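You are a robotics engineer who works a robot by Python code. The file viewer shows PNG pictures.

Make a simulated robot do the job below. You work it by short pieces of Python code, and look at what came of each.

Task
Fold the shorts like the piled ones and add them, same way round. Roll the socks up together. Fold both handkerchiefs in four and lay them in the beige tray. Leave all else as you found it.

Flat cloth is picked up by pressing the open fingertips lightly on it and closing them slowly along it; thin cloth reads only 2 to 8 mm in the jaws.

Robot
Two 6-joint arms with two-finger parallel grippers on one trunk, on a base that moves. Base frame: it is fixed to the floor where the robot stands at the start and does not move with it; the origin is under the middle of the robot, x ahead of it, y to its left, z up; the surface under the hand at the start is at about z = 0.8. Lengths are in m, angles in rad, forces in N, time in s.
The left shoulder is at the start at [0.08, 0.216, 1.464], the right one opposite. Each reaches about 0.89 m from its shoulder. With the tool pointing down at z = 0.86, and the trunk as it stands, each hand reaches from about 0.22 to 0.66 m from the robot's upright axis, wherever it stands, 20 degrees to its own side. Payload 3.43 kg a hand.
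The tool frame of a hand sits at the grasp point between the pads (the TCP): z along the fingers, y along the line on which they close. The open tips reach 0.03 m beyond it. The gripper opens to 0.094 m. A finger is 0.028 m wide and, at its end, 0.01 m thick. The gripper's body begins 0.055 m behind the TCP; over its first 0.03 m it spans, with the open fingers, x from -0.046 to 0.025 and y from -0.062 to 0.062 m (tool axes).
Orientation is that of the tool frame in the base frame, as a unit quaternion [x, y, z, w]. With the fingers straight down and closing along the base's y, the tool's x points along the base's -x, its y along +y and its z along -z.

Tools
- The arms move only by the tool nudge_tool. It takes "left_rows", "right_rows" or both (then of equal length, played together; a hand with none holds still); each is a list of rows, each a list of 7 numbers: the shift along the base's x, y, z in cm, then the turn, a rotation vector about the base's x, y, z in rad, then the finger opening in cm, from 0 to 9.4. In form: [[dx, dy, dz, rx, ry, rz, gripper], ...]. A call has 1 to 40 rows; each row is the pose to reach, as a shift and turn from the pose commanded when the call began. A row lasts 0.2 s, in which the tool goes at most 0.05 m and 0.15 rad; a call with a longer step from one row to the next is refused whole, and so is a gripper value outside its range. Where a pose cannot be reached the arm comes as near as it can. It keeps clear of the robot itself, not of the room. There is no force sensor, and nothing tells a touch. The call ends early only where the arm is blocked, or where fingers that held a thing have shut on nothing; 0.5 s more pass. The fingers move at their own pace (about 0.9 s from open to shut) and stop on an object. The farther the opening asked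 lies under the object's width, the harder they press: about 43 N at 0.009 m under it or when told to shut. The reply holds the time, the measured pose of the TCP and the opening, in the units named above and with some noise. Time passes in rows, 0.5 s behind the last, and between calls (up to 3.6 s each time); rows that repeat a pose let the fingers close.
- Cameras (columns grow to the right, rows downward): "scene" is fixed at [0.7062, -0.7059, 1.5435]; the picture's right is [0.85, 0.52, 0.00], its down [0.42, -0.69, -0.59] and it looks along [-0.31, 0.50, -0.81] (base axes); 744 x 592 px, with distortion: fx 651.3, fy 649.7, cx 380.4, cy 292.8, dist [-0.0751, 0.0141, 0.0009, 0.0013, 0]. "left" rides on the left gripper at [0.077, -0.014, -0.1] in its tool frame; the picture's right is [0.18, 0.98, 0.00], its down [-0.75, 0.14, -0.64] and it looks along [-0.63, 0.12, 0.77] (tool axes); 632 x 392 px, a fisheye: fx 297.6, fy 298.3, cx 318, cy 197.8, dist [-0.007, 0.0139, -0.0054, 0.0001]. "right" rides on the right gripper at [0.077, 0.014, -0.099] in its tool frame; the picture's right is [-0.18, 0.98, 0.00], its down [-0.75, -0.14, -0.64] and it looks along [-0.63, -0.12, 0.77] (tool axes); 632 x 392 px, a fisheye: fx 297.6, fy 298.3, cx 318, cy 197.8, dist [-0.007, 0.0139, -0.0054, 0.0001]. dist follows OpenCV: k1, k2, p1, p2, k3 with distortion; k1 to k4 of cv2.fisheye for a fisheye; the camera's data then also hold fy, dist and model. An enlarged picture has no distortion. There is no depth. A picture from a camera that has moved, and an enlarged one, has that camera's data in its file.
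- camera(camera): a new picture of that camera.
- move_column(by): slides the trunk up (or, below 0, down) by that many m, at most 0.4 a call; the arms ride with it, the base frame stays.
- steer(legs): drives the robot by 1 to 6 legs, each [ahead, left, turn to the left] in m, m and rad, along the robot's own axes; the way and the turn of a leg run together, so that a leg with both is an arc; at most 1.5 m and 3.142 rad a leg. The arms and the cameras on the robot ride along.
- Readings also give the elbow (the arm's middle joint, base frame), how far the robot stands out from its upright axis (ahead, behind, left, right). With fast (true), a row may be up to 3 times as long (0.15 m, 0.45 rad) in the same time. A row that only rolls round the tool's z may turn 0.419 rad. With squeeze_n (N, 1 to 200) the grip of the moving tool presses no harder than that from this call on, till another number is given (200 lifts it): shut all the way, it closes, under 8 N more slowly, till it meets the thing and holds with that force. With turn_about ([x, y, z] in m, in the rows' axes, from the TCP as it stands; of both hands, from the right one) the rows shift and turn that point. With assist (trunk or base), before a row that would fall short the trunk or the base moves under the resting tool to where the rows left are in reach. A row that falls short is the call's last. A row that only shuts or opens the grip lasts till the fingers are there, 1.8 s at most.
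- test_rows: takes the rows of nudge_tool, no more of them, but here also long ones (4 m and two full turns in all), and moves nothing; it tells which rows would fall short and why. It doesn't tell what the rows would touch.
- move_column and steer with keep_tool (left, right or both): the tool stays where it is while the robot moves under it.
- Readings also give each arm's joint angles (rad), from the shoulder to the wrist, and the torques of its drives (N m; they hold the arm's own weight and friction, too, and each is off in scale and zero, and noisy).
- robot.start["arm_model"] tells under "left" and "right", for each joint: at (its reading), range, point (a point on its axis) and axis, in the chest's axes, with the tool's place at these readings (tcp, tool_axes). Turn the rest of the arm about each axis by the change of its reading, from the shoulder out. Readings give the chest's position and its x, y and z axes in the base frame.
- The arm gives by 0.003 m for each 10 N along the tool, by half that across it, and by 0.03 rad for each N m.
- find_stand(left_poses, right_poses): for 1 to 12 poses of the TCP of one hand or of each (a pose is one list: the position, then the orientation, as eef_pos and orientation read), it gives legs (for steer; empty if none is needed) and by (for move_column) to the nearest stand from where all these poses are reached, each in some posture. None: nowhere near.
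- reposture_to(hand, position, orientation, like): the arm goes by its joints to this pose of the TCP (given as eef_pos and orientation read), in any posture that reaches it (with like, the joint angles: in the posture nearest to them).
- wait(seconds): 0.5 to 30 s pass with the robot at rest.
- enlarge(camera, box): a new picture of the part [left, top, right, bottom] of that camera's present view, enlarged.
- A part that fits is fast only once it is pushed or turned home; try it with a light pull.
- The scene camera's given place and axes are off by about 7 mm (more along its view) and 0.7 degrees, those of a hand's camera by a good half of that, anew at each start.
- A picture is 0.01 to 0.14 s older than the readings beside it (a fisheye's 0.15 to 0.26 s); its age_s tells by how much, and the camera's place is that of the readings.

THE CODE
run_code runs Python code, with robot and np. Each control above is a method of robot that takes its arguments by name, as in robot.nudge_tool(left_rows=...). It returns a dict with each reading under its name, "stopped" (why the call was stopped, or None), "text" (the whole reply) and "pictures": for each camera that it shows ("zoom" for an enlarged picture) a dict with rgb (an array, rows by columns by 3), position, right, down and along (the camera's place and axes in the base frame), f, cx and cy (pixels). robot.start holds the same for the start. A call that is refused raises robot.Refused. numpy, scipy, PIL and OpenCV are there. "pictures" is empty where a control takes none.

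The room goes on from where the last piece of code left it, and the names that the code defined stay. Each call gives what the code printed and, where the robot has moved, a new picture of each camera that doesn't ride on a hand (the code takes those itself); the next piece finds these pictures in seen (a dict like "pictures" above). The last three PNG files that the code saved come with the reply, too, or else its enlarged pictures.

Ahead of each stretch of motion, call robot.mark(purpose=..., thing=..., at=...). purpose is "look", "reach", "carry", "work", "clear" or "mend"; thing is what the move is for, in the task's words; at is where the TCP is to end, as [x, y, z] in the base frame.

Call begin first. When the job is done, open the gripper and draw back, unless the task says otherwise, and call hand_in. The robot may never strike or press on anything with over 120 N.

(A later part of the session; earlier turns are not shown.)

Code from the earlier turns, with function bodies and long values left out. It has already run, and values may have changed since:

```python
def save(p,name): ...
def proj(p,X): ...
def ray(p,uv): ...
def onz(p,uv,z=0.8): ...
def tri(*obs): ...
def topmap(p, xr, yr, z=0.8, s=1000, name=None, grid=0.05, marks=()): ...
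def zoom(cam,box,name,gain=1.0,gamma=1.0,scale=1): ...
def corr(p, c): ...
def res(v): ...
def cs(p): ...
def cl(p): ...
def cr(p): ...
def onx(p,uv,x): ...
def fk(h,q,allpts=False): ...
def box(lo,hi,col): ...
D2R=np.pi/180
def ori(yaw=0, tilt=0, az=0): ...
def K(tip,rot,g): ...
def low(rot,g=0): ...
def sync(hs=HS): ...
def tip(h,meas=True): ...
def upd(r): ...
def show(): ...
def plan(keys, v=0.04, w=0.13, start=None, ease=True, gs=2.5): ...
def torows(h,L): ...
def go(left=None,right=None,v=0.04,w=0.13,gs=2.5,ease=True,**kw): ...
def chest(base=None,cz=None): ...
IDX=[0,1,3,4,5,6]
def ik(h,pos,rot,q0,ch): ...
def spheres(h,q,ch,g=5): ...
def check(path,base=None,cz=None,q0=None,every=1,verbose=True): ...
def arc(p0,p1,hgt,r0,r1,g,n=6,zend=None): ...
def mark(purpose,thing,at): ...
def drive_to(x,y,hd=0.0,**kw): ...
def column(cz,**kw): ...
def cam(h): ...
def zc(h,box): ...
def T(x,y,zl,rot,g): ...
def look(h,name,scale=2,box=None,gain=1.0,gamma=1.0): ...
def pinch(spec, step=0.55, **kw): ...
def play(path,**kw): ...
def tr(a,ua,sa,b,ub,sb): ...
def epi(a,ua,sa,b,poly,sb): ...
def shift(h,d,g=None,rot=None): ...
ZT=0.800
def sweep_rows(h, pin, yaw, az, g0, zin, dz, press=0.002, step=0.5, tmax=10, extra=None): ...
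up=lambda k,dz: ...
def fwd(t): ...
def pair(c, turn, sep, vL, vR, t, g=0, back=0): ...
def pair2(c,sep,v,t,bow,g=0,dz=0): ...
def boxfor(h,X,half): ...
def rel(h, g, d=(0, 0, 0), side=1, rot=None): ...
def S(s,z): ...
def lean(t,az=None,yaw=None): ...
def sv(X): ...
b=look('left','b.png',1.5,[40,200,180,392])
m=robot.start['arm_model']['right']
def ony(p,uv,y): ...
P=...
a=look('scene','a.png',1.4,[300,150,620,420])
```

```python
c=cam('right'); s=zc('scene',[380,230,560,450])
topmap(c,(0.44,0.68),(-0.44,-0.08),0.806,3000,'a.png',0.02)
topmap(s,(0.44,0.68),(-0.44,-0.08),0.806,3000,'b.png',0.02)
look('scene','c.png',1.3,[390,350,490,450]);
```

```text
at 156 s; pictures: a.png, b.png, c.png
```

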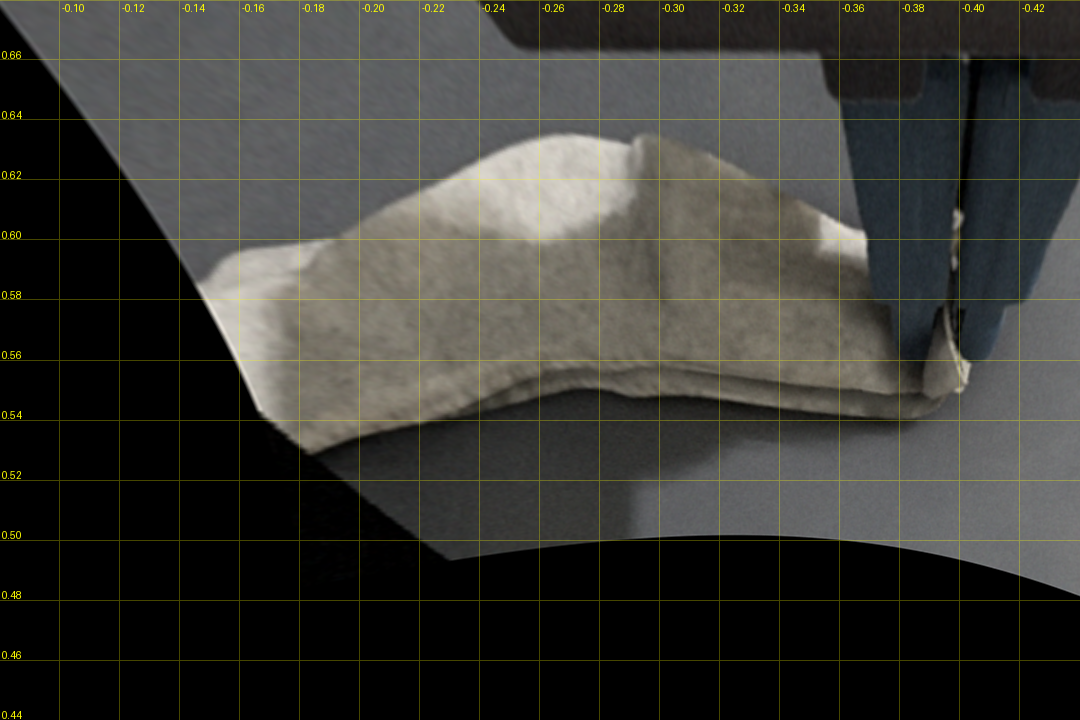

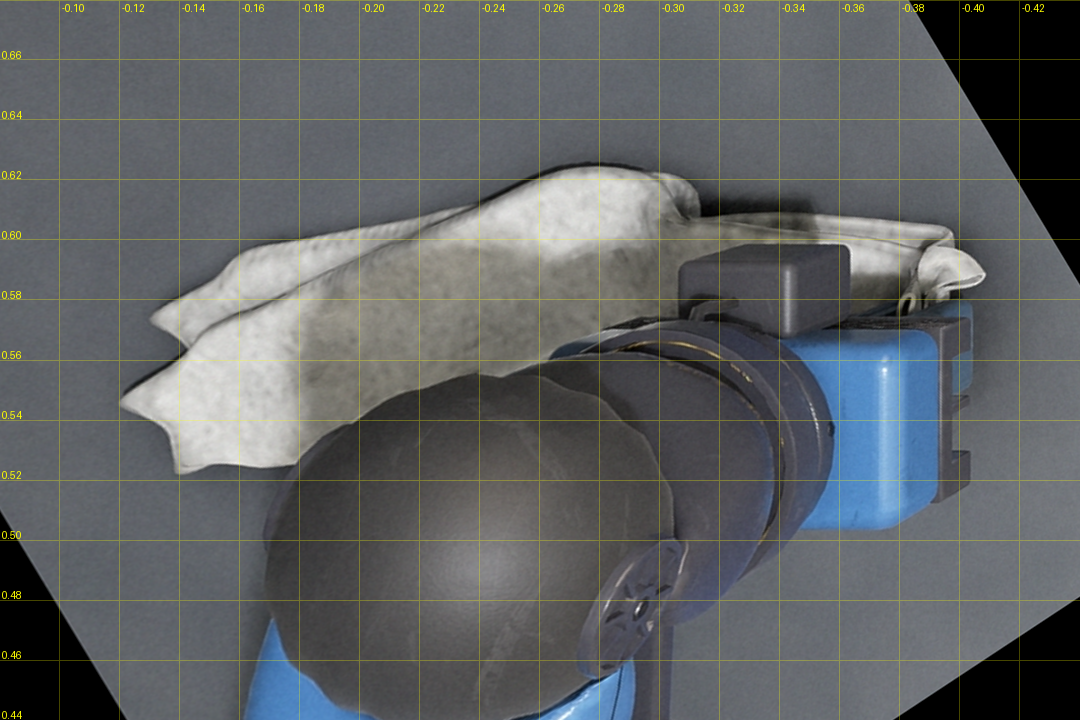

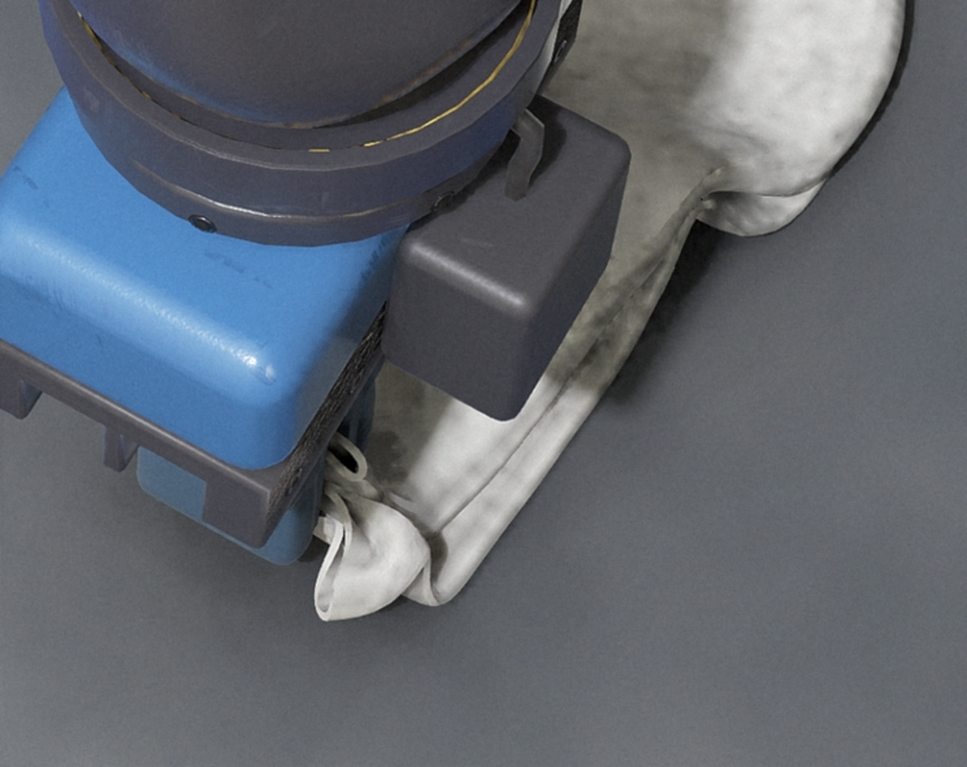

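```python
def ln(t,az): return ori(az-90,t,az+180)   # t>0: the body leans the way the roll goes
def flipkeys(h,p,az,adv,zt,gmin=0,t=60,gopen=2.2,out=0.045,nxt=None):
    u=np.array([np.cos(az*D2R),np.sin(az*D2R),0]); p=np.array([p[0],p[1],0.])
    e=p+u*adv+[0,0,zt]; r=ln(t,az)
    A=[K(p+u*adv*0.3+[0,0,zt],ln(t*0.45,az),gmin),K(e,r,gmin)]
    yv=-u*np.cos(t*D2R)+np.array([0,0,np.sin(t*D2R)]); bk=-r.apply([0,0,1])
    return A,e,yv,bk,r
A,e,yv,bk,r=flipkeys('right',(0.571,-0.40),88,0.016,0.827)
P=plan({'right':A},v=0.03); check(P,every=3)
mark('work','socks',A[-1][0])
print(play(P)); show()
c=look('right','a.png',2); a=look('scene','b.png',1.3,[380,330,520,450]);
```

```text
0 | r [ 0.31  0.41  1.45 -0.07 -1.83 -0.33] e0.000 wall0.193 sill0.19 tab0.095 | gap 0.391
 3 | r [ 0.13  0.35  1.48 -0.46 -1.76 -0.20] e0.000 wall0.190 sill0.23 tab0.078 | gap 0.355
 6 | r [-0.04  0.34  1.32 -0.85 -1.68 -0.02] e0.000 wall0.189 sill0.26 tab0.042 | gap 0.328
 8 | r [-0.11  0.36  1.17 -1.04 -1.67  0.10] e0.000 wall0.188 sill0.28 tab0.020 | gap 0.319
True
left tip [0.5404 0.2497 0.9398] err mm [ 0.4 -0.3 -0.2] rot 0.007 open 0.0493 q [0.154, 0.138, 0.0, 2.185, 0.066, -1.923, -0.813] tau [-0.92, 10.3, 1.07, 7.77, 0.09, 0.53, 0.13]
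right tip [ 0.572  -0.3844  0.8269] err mm [ 0.4 -0.4 -0.1] rot 0.005 open 0.0053 q [-0.113, 0.36, 0.0, 1.171, -1.044, -1.672, 0.108] tau [0.03, 12.77, -0.14, 4.68, -1.31, 0.05, -0.13]
t 158.6 base [0.0251, -0.0117, -0.008] chest [0.0262, -0.0139, 1.32]
at 159 s; pictures: scene, a.png, b.png
```

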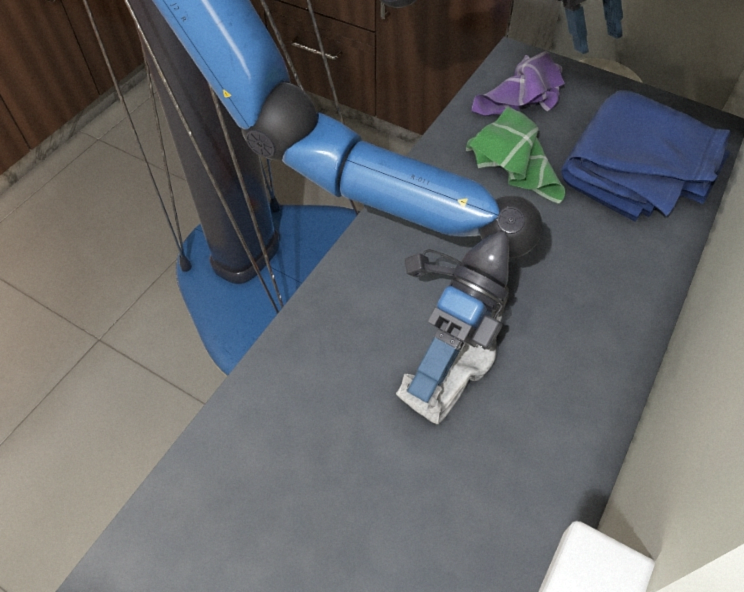

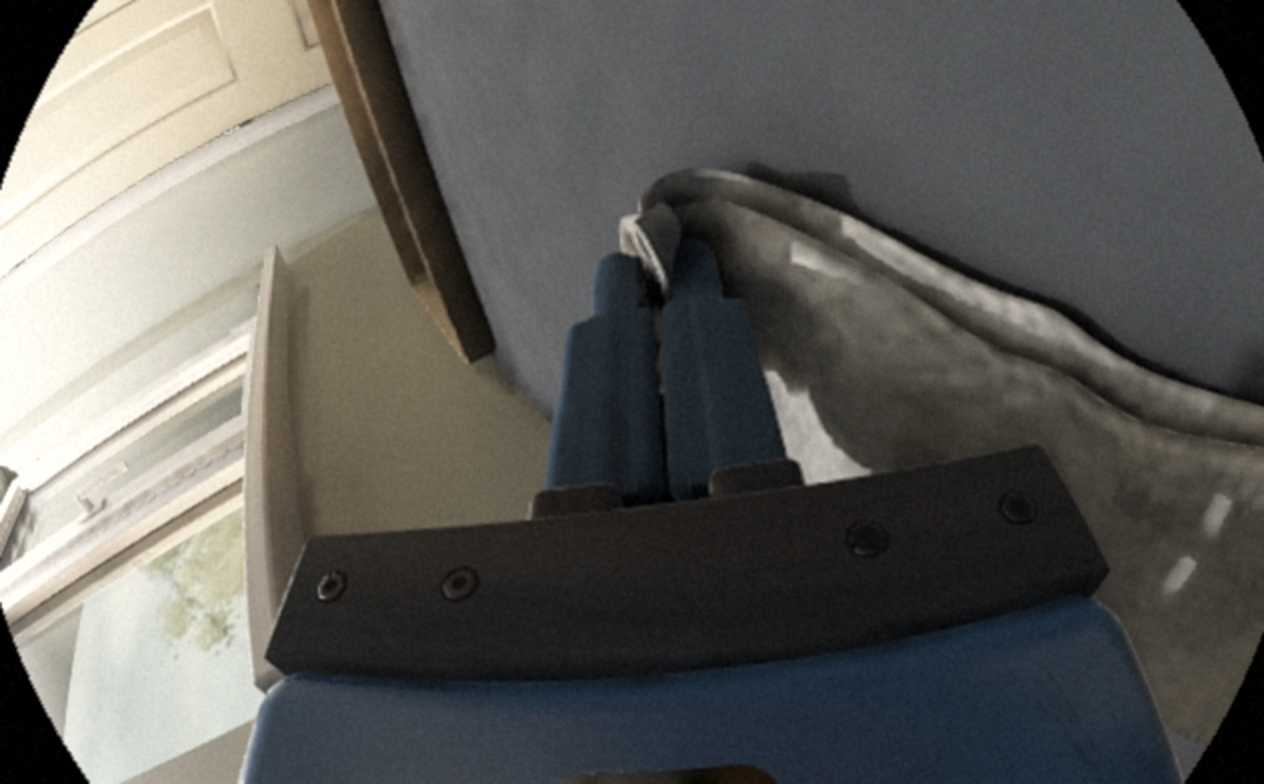

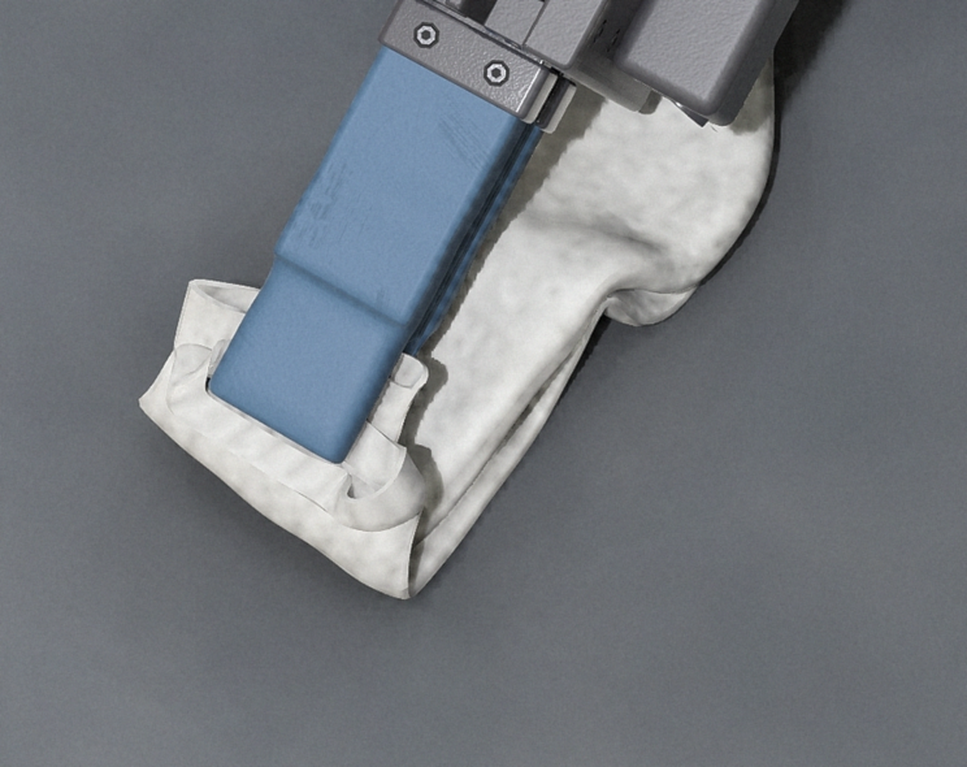

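```python
u=np.array([np.cos(88*D2R),np.sin(88*D2R),0])
e2=e+u*0.012+[0,0,-0.002]
B=[K(e2,r,0),K(e2+yv*0.007,r,2.0),K(e2+yv*0.007+bk*0.035,r,2.2),K((0.573,-0.365,0.868),ln(30,88),4.5),K((0.573,-0.385,0.858),ln(0,88),6.2)]
mark('work','socks',B[-1][0])
print(go(right=B,v=[0.02,0.02,0.025,0.04,0.04],gs=1.0)); show()
c=look('right','a.png',1.5,[230,40,460,230]); a=look('scene','b.png',1.3,[380,330,520,450]); topmap(cam('right'),(0.48,0.68),(-0.46,-0.2),0.808,4000,'c.png',0.02);
```

```text
True
left tip [0.5403 0.2496 0.9399] err mm [ 0.3 -0.4 -0.1] rot 0.007 open 0.0493 q [0.154, 0.138, 0.0, 2.185, 0.066, -1.923, -0.813] tau [-0.81, 10.59, 1.07, 7.58, 0.08, 0.47, 0.15]
right tip [ 0.5728 -0.3855  0.8582] err mm [-0.2 -0.5  0.2] rot 0.001 open 0.0624 q [0.311, 0.433, 0.0, 1.529, 0.0, -1.962, -0.286] tau [-0.14, 13.19, -0.38, 4.67, -0.11, 0.06, -0.15]
t 162.1 base [0.0251, -0.0117, -0.008] chest [0.0261, -0.0141, 1.32]
at 162 s; pictures: scene, a.png, b.png, c.png
```

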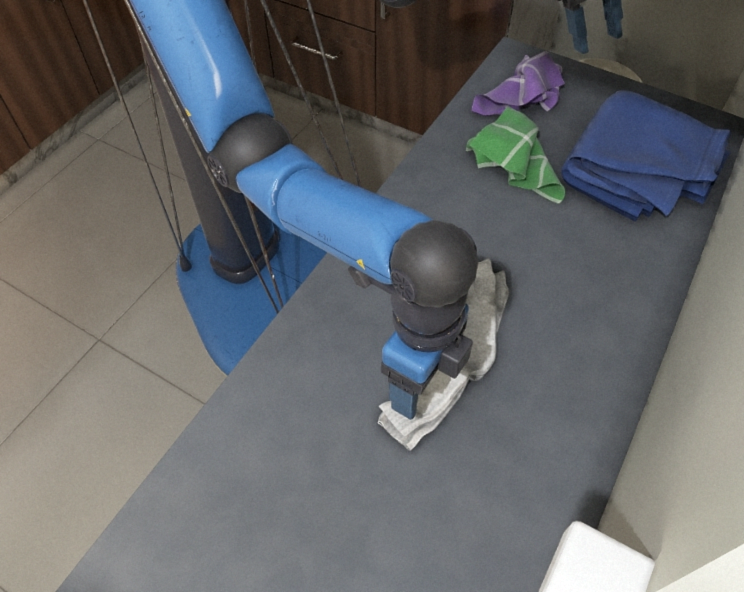

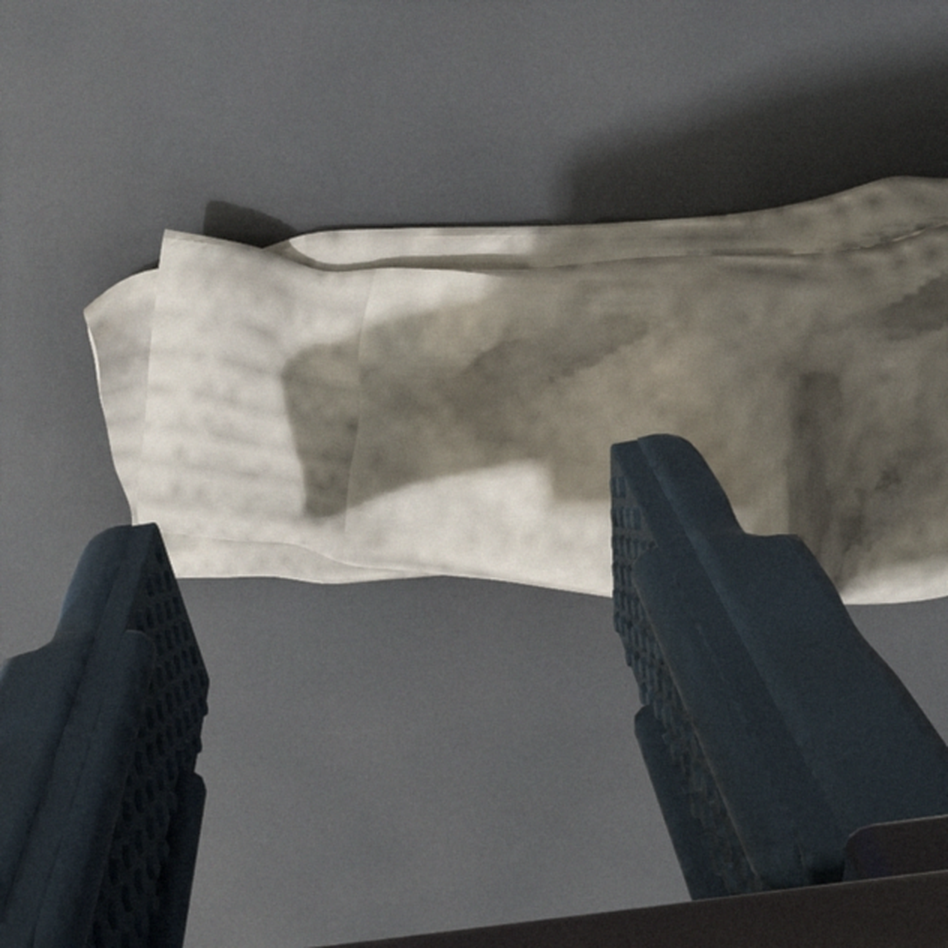

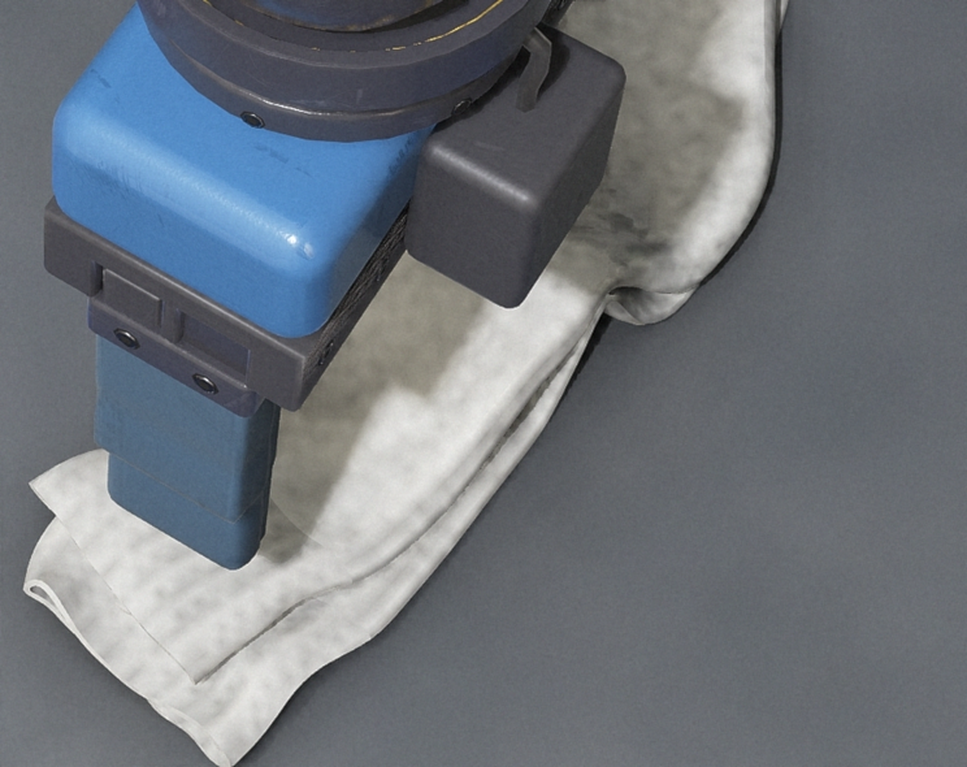

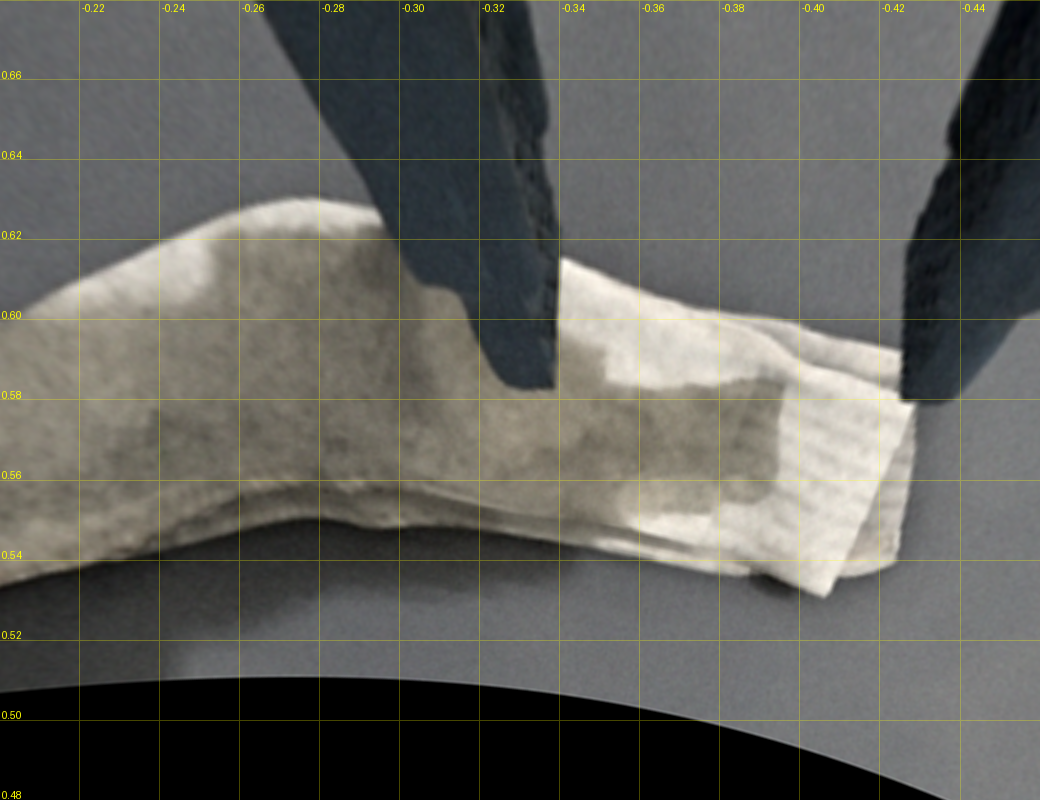

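```python
def P2(O,az,s,z,t,g,ref='C',ge=None):
    # O: xy origin; s along the roll; z over the table; t lean (deg, + forward); g in m; ref: F front / R rear finger's inner tip edge
    u=np.array([np.cos(az*D2R),np.sin(az*D2R),0]); ge=g if ge is None else ge
    a=u*np.cos(t*D2R)-np.array([0,0,np.sin(t*D2R)])
    p=np.array([O[0],O[1],ZT])+u*s+[0,0,z]
    c=p+a*ge/2*{'C':0,'R':1,'F':-1}[ref]
    return K(c,ln(t,az),g*100)
def lead(L,n=1):
    return [(L[i][0],L[i][1],L[min(i+n,len(L)-1)][2]) for i in range(len(L))]
O=(0.563,-0.427); az=82
u=np.array([np.cos(az*D2R),np.sin(az*D2R)])
L=sweep_rows('right',np.array(O)+u*0.029,az-90,az,4.0,0.8058,0.0055,tmax=9)
mark('reach','socks',L[0][0])
ok=go(right=[up(L[0],0.018),L[0]],v=[0.035,0.02])
c=look('right','a.png',1.2,[230,40,460,230])
mark('work','socks',L[-1][0])
ok=ok and play({'right':L[1:]}); show()
c=look('right','b.png',1.4,[250,50,420,190]); a=look('scene','c.png',1.2,[370,370,470,460])
```

```text
left tip [0.5401 0.2495 0.9401] err mm [ 0.1 -0.5  0.1] rot 0.007 open 0.0493 q [0.154, 0.138, 0.0, 2.185, 0.066, -1.923, -0.813] tau [-0.96, 10.6, 1.35, 7.66, 0.04, 0.45, 0.1]
right tip [ 0.5661 -0.4028  0.8043] err mm [-0.5 -1.5  0.9] rot 0.001 open 0.0065 q [0.419, 0.429, 0.0, 1.353, 0.154, -1.826, -0.253] tau [-1.03, 11.89, -0.16, 3.77, 0.53, -0.07, -0.11]
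t 165.1 base [0.0251, -0.0118, -0.008] chest [0.0258, -0.0141, 1.32]
at 165 s; pictures: scene, a.png, b.png, c.png
```

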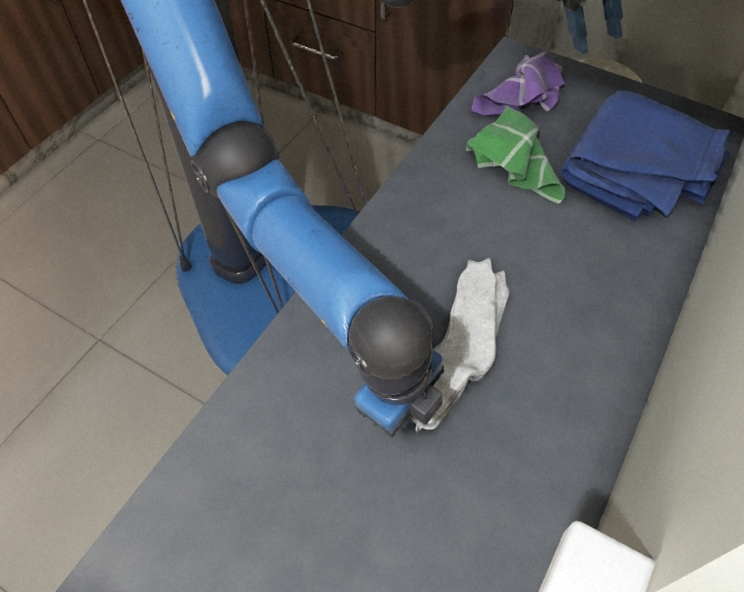

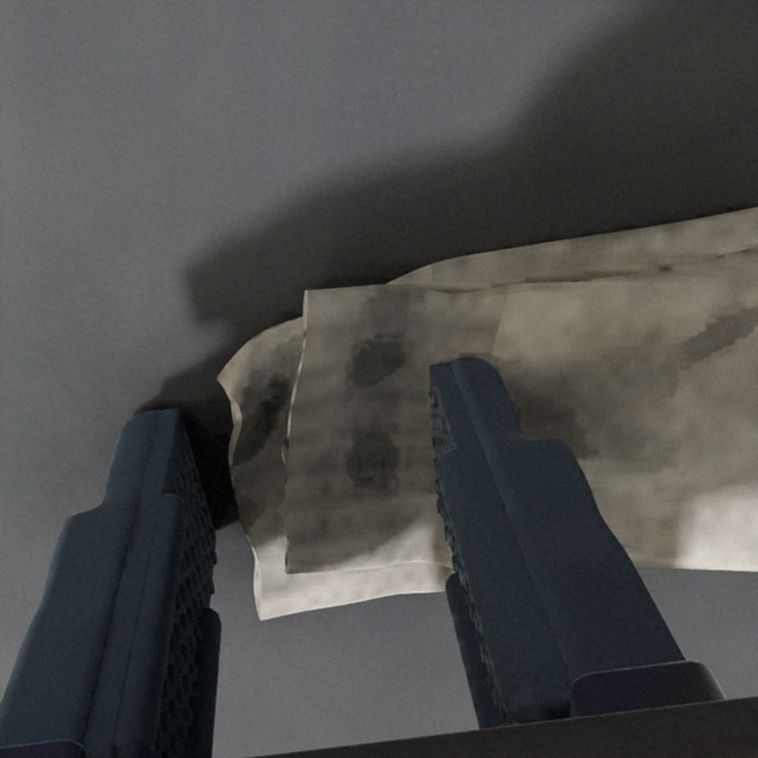

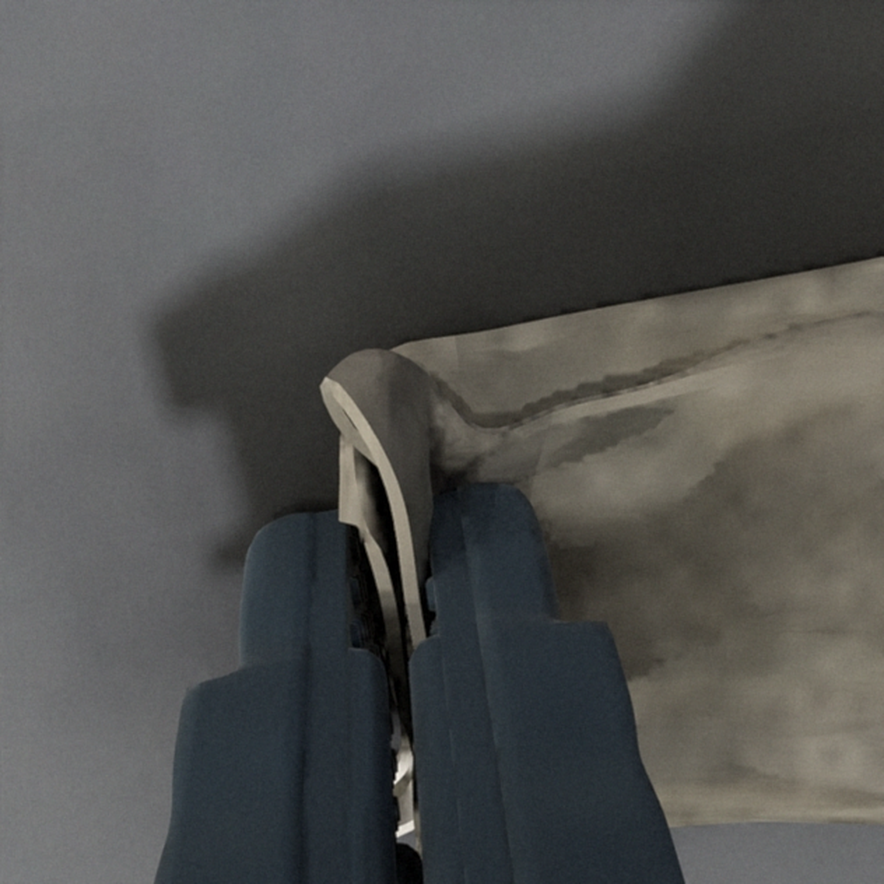

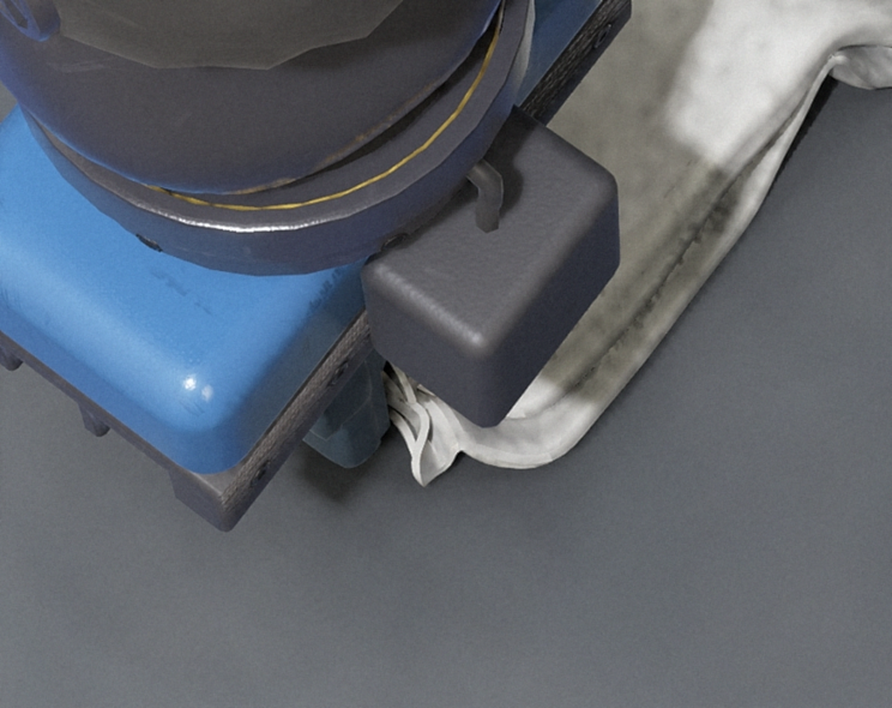

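```python
A=[P2(O,az,0.036,0.021,20,0),P2(O,az,0.059,0.018,46,0),P2(O,az,0.059,0.0115,22,0),P2(O,az,0.056,0.0105,4,0,'R',0.006)]
P=plan({'right':A},v=0.02)['right']
B=[P2(O,az,0.056,0.0103+0.01*np.sin(max(0,-t)*D2R),t,g,'R') for t,g in [(0,0.009),(-4,0.015),(-8,0.022),(-11,0.029),(-13,0.036)]]
P=lead(P+B)
check({'right':P},every=4)
mark('work','socks',P[-1][0])
print(play({'right':P})); show()
c=look('right','a.png',1.4,[250,40,440,200]); a=look('scene','b.png',1.2,[380,360,480,450]); topmap(cam('right'),(0.50,0.64),(-0.44,-0.28),0.811,6000,'c.png',0.01);
```

```text
0 | r [ 0.39  0.42  1.38  0.09 -1.82 -0.24] e0.000 wall0.198 sill0.18 tab0.081 | gap 0.406
 4 | r [ 0.14  0.37  1.45 -0.40 -1.80 -0.11] e0.000 wall0.189 sill0.23 tab0.077 | gap 0.360
 8 | r [-0.04  0.39  1.28 -0.74 -1.76  0.06] e0.000 wall0.179 sill0.27 tab0.043 | gap 0.331
12 | r [ 0.16  0.37  1.45 -0.26 -1.80 -0.09] e0.000 wall0.188 sill0.24 tab0.076 | gap 0.363
16 | r [ 0.31  0.40  1.43  0.07 -1.84 -0.16] e0.000 wall0.193 sill0.20 tab0.087 | gap 0.389
19 | r [ 0.36  0.41  1.41  0.23 -1.87 -0.17] e0.000 wall0.194 sill0.18 tab0.084 | gap 0.400
True
left tip [0.5403 0.2496 0.9401] err mm [ 0.3 -0.4  0.1] rot 0.007 open 0.0493 q [0.154, 0.14, 0.0, 2.185, 0.066, -1.923, -0.813] tau [-0.91, 10.5, 1.13, 7.57, 0.04, 0.52, 0.1]
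right tip [ 0.5736 -0.355   0.8165] err mm [ 0.3 -0.8 -0.1] rot 0.003 open 0.036 q [0.356, 0.41, 0.0, 1.412, 0.229, -1.868, -0.164] tau [0.15, 13.33, -0.12, 4.52, 0.36, -0.09, -0.14]
t 169.4 base [0.0251, -0.0117, -0.008] chest [0.026, -0.0141, 1.32]
at 169 s; pictures: scene, a.png, b.png, c.png
```

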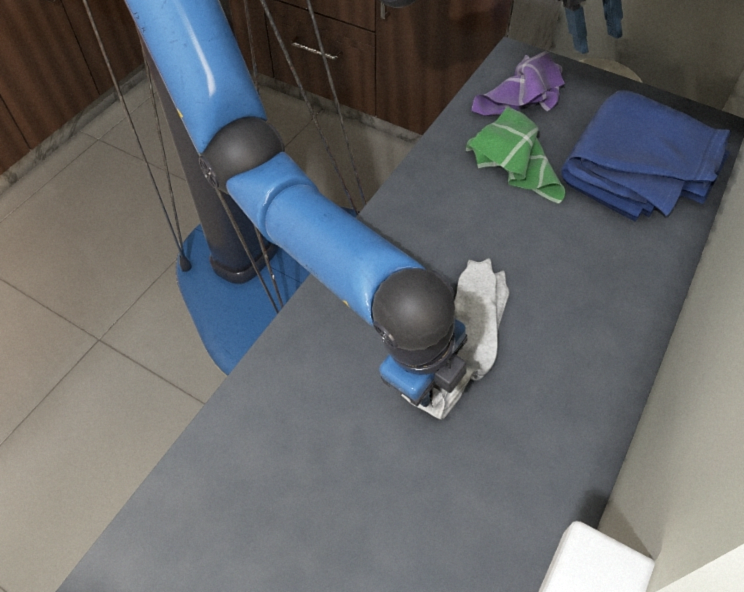

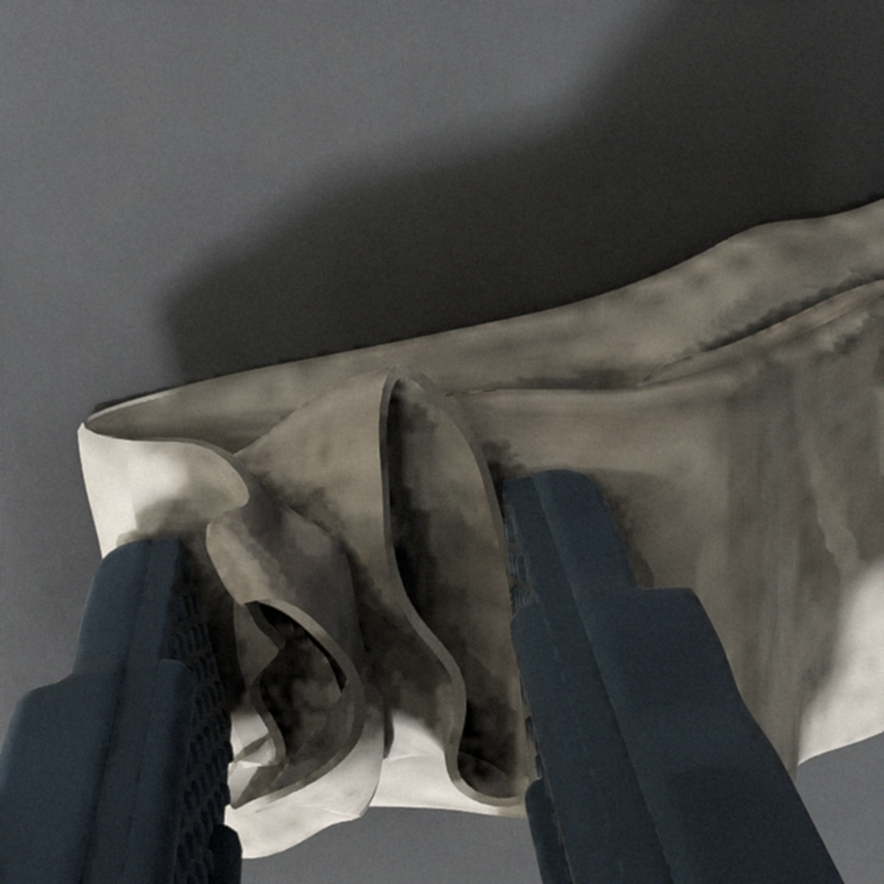

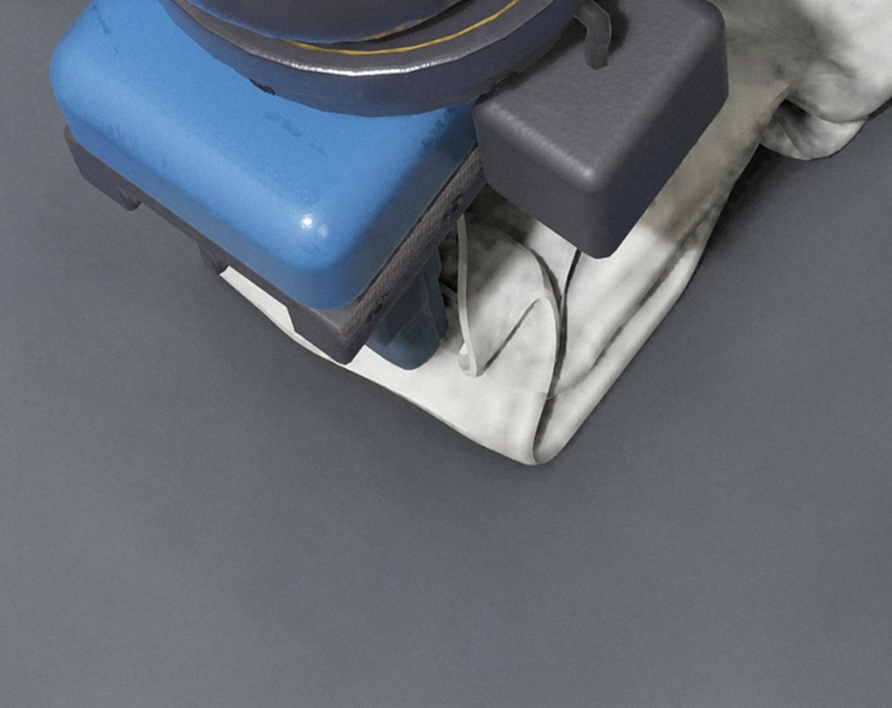

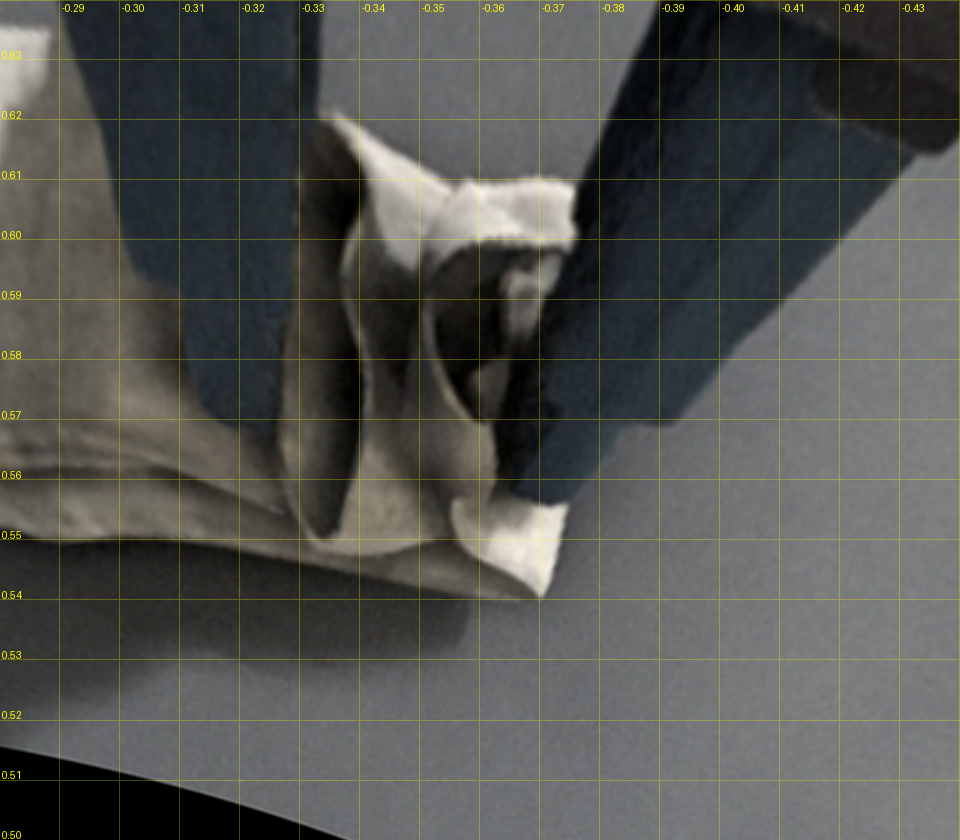

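```python
A=[P2(O,az,0.057,0.0205,-26,0.036,'R'),P2(O,az,0.068,0.0205,-30,0.030,'R'),P2(O,az,0.071,0.0155,-28,0.026,'R')]
P=plan({'right':A},v=0.008,w=0.1); check(P,every=2)
mark('work','socks',A[-1][0])
print(play(P)); show()
c=look('right','a.png',1.4,[250,40,440,200]); a=look('scene','b.png',1.2,[380,350,480,440]); topmap(cam('right'),(0.50,0.64),(-0.44,-0.28),0.811,6000,'c.png',0.01);
```

```text
0 | r [ 0.38  0.42  1.40  0.28 -1.88 -0.17] e0.000 wall0.194 sill0.18 tab0.085 | gap 0.405
 2 | r [ 0.46  0.45  1.32  0.46 -1.90 -0.20] e0.000 wall0.197 sill0.17 tab0.079 | gap 0.423
 4 | r [ 0.45  0.45  1.30  0.49 -1.88 -0.20] e0.000 wall0.196 sill0.17 tab0.070 | gap 0.420
True
left tip [0.5403 0.2497 0.94  ] err mm [ 0.3 -0.3  0. ] rot 0.007 open 0.0493 q [0.154, 0.138, 0.0, 2.185, 0.066, -1.923, -0.813] tau [-0.89, 10.52, 1.13, 7.82, 0.05, 0.5, 0.11]
right tip [ 0.5745 -0.3457  0.8219] err mm [ 0.  -0.3  0.3] rot 0.002 open 0.026 q [0.45, 0.443, 0.0, 1.311, 0.487, -1.881, -0.199] tau [0.15, 13.18, -0.19, 4.73, 0.51, -0.09, -0.15]
t 170.9 base [0.0251, -0.0117, -0.008] chest [0.0261, -0.014, 1.32]
at 171 s; pictures: scene, a.png, b.png, c.png
```

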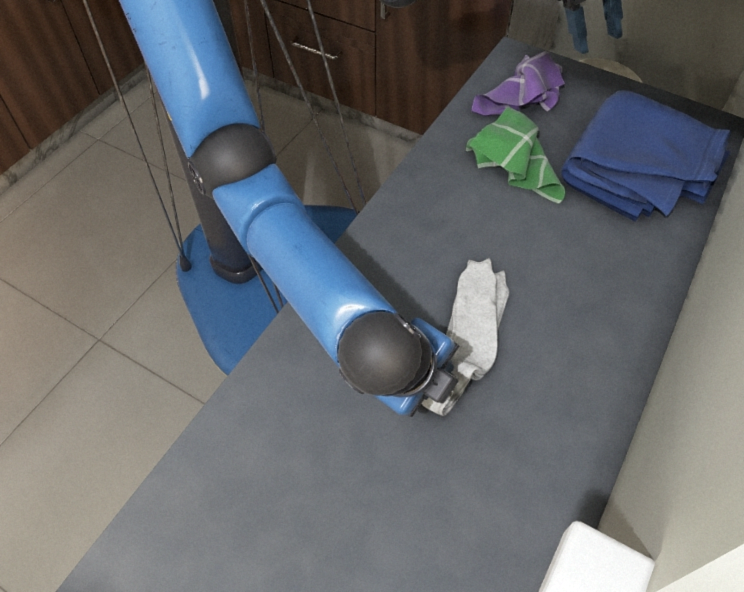

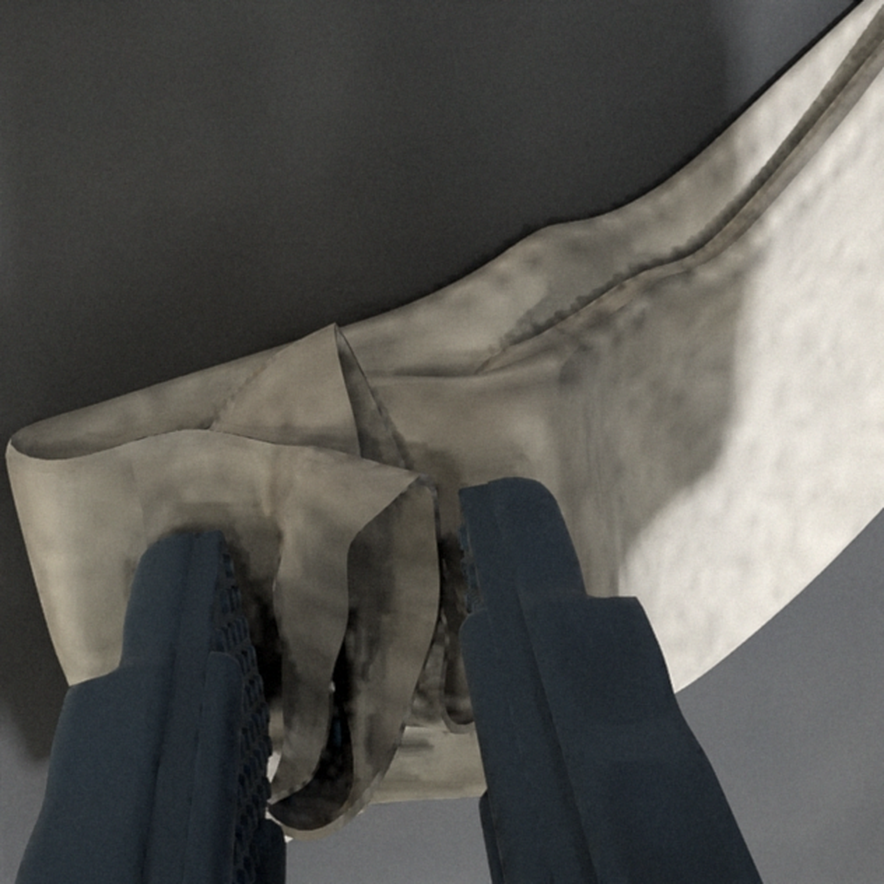

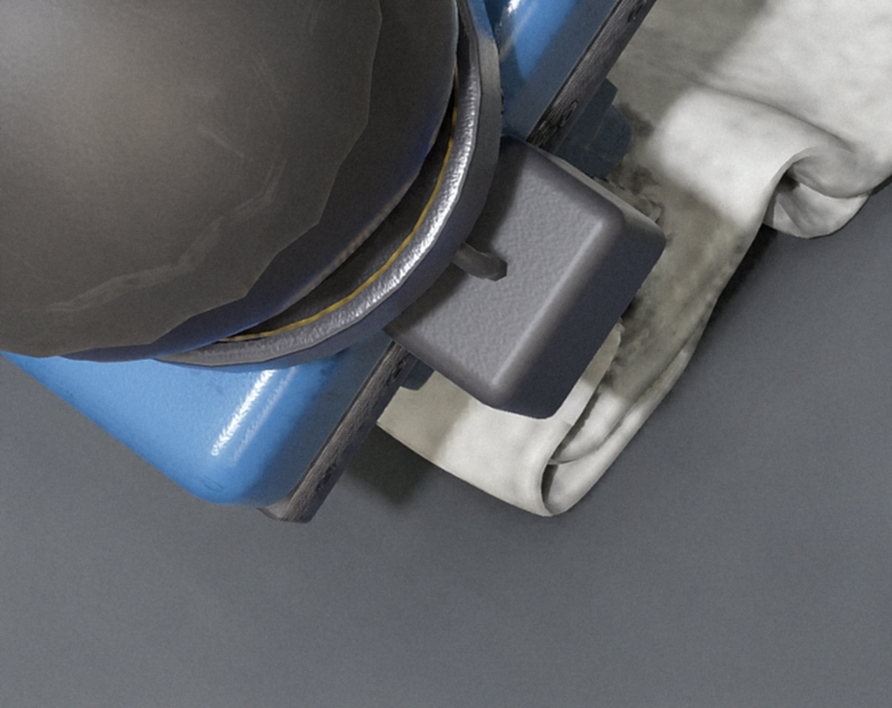

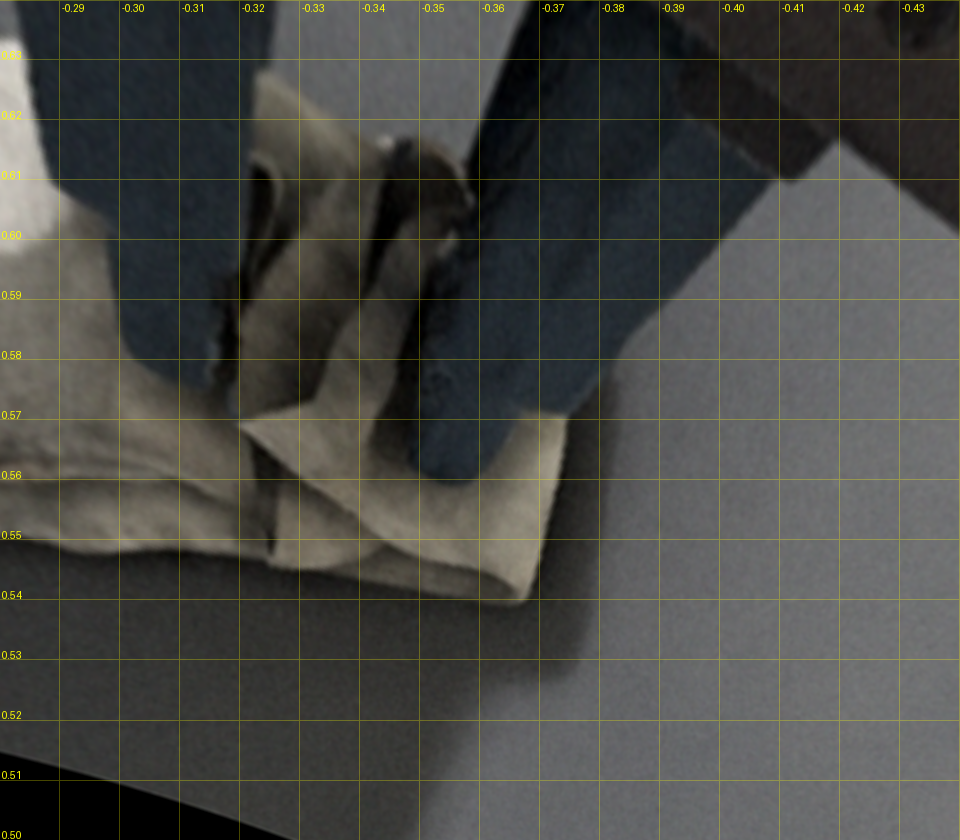

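```python
A=[P2(O,az,0.072,0.0235,-32,0.026,'R'),P2(O,az,0.073,0.0235,-32,0.013,'R'),P2(O,az,0.085,0.0205,-15,0.013,'F'),P2(O,az,0.086,0.0125,8,0.013,'F')]
P=plan({'right':A},v=0.008,w=0.11,gs=0.7)['right']; check({'right':P},every=3)
mark('work','socks',A[-1][0])
print(play({'right':P})); show()
c=look('right','a.png',1.4,[250,40,440,200]); a=look('scene','b.png',1.2,[380,350,480,440]); topmap(cam('right'),(0.50,0.64),(-0.44,-0.28),0.811,6000,'c.png',0.01);
```

```text
0 | r [ 0.47  0.46  1.29  0.53 -1.89 -0.20] e0.000 wall0.197 sill0.17 tab0.074 | gap 0.424
 3 | r [ 0.46  0.45  1.31  0.48 -1.89 -0.20] e0.000 wall0.197 sill0.17 tab0.075 | gap 0.421
 6 | r [ 0.31  0.40  1.44  0.15 -1.86 -0.14] e0.000 wall0.192 sill0.20 tab0.089 | gap 0.390
 9 | r [ 0.17  0.38  1.47 -0.14 -1.83 -0.08] e0.000 wall0.187 sill0.23 tab0.085 | gap 0.365
True
left tip [0.5402 0.2498 0.94  ] err mm [ 0.2 -0.2  0. ] rot 0.007 open 0.0493 q [0.154, 0.138, 0.0, 2.185, 0.066, -1.923, -0.813] tau [-0.64, 10.26, 1.03, 7.6, 0.15, 0.5, 0.11]
right tip [ 0.5744 -0.3487  0.8144] err mm [ 0.3 -0.5  1. ] rot 0.003 open 0.0133 q [0.171, 0.375, 0.0, 1.471, -0.143, -1.84, -0.08] tau [-0.03, 13.08, -0.02, 4.53, -0.3, -0.02, -0.11]
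t 173.3 base [0.0251, -0.0117, -0.008] chest [0.026, -0.0138, 1.32]
at 173 s; pictures: scene, a.png, b.png, c.png
```

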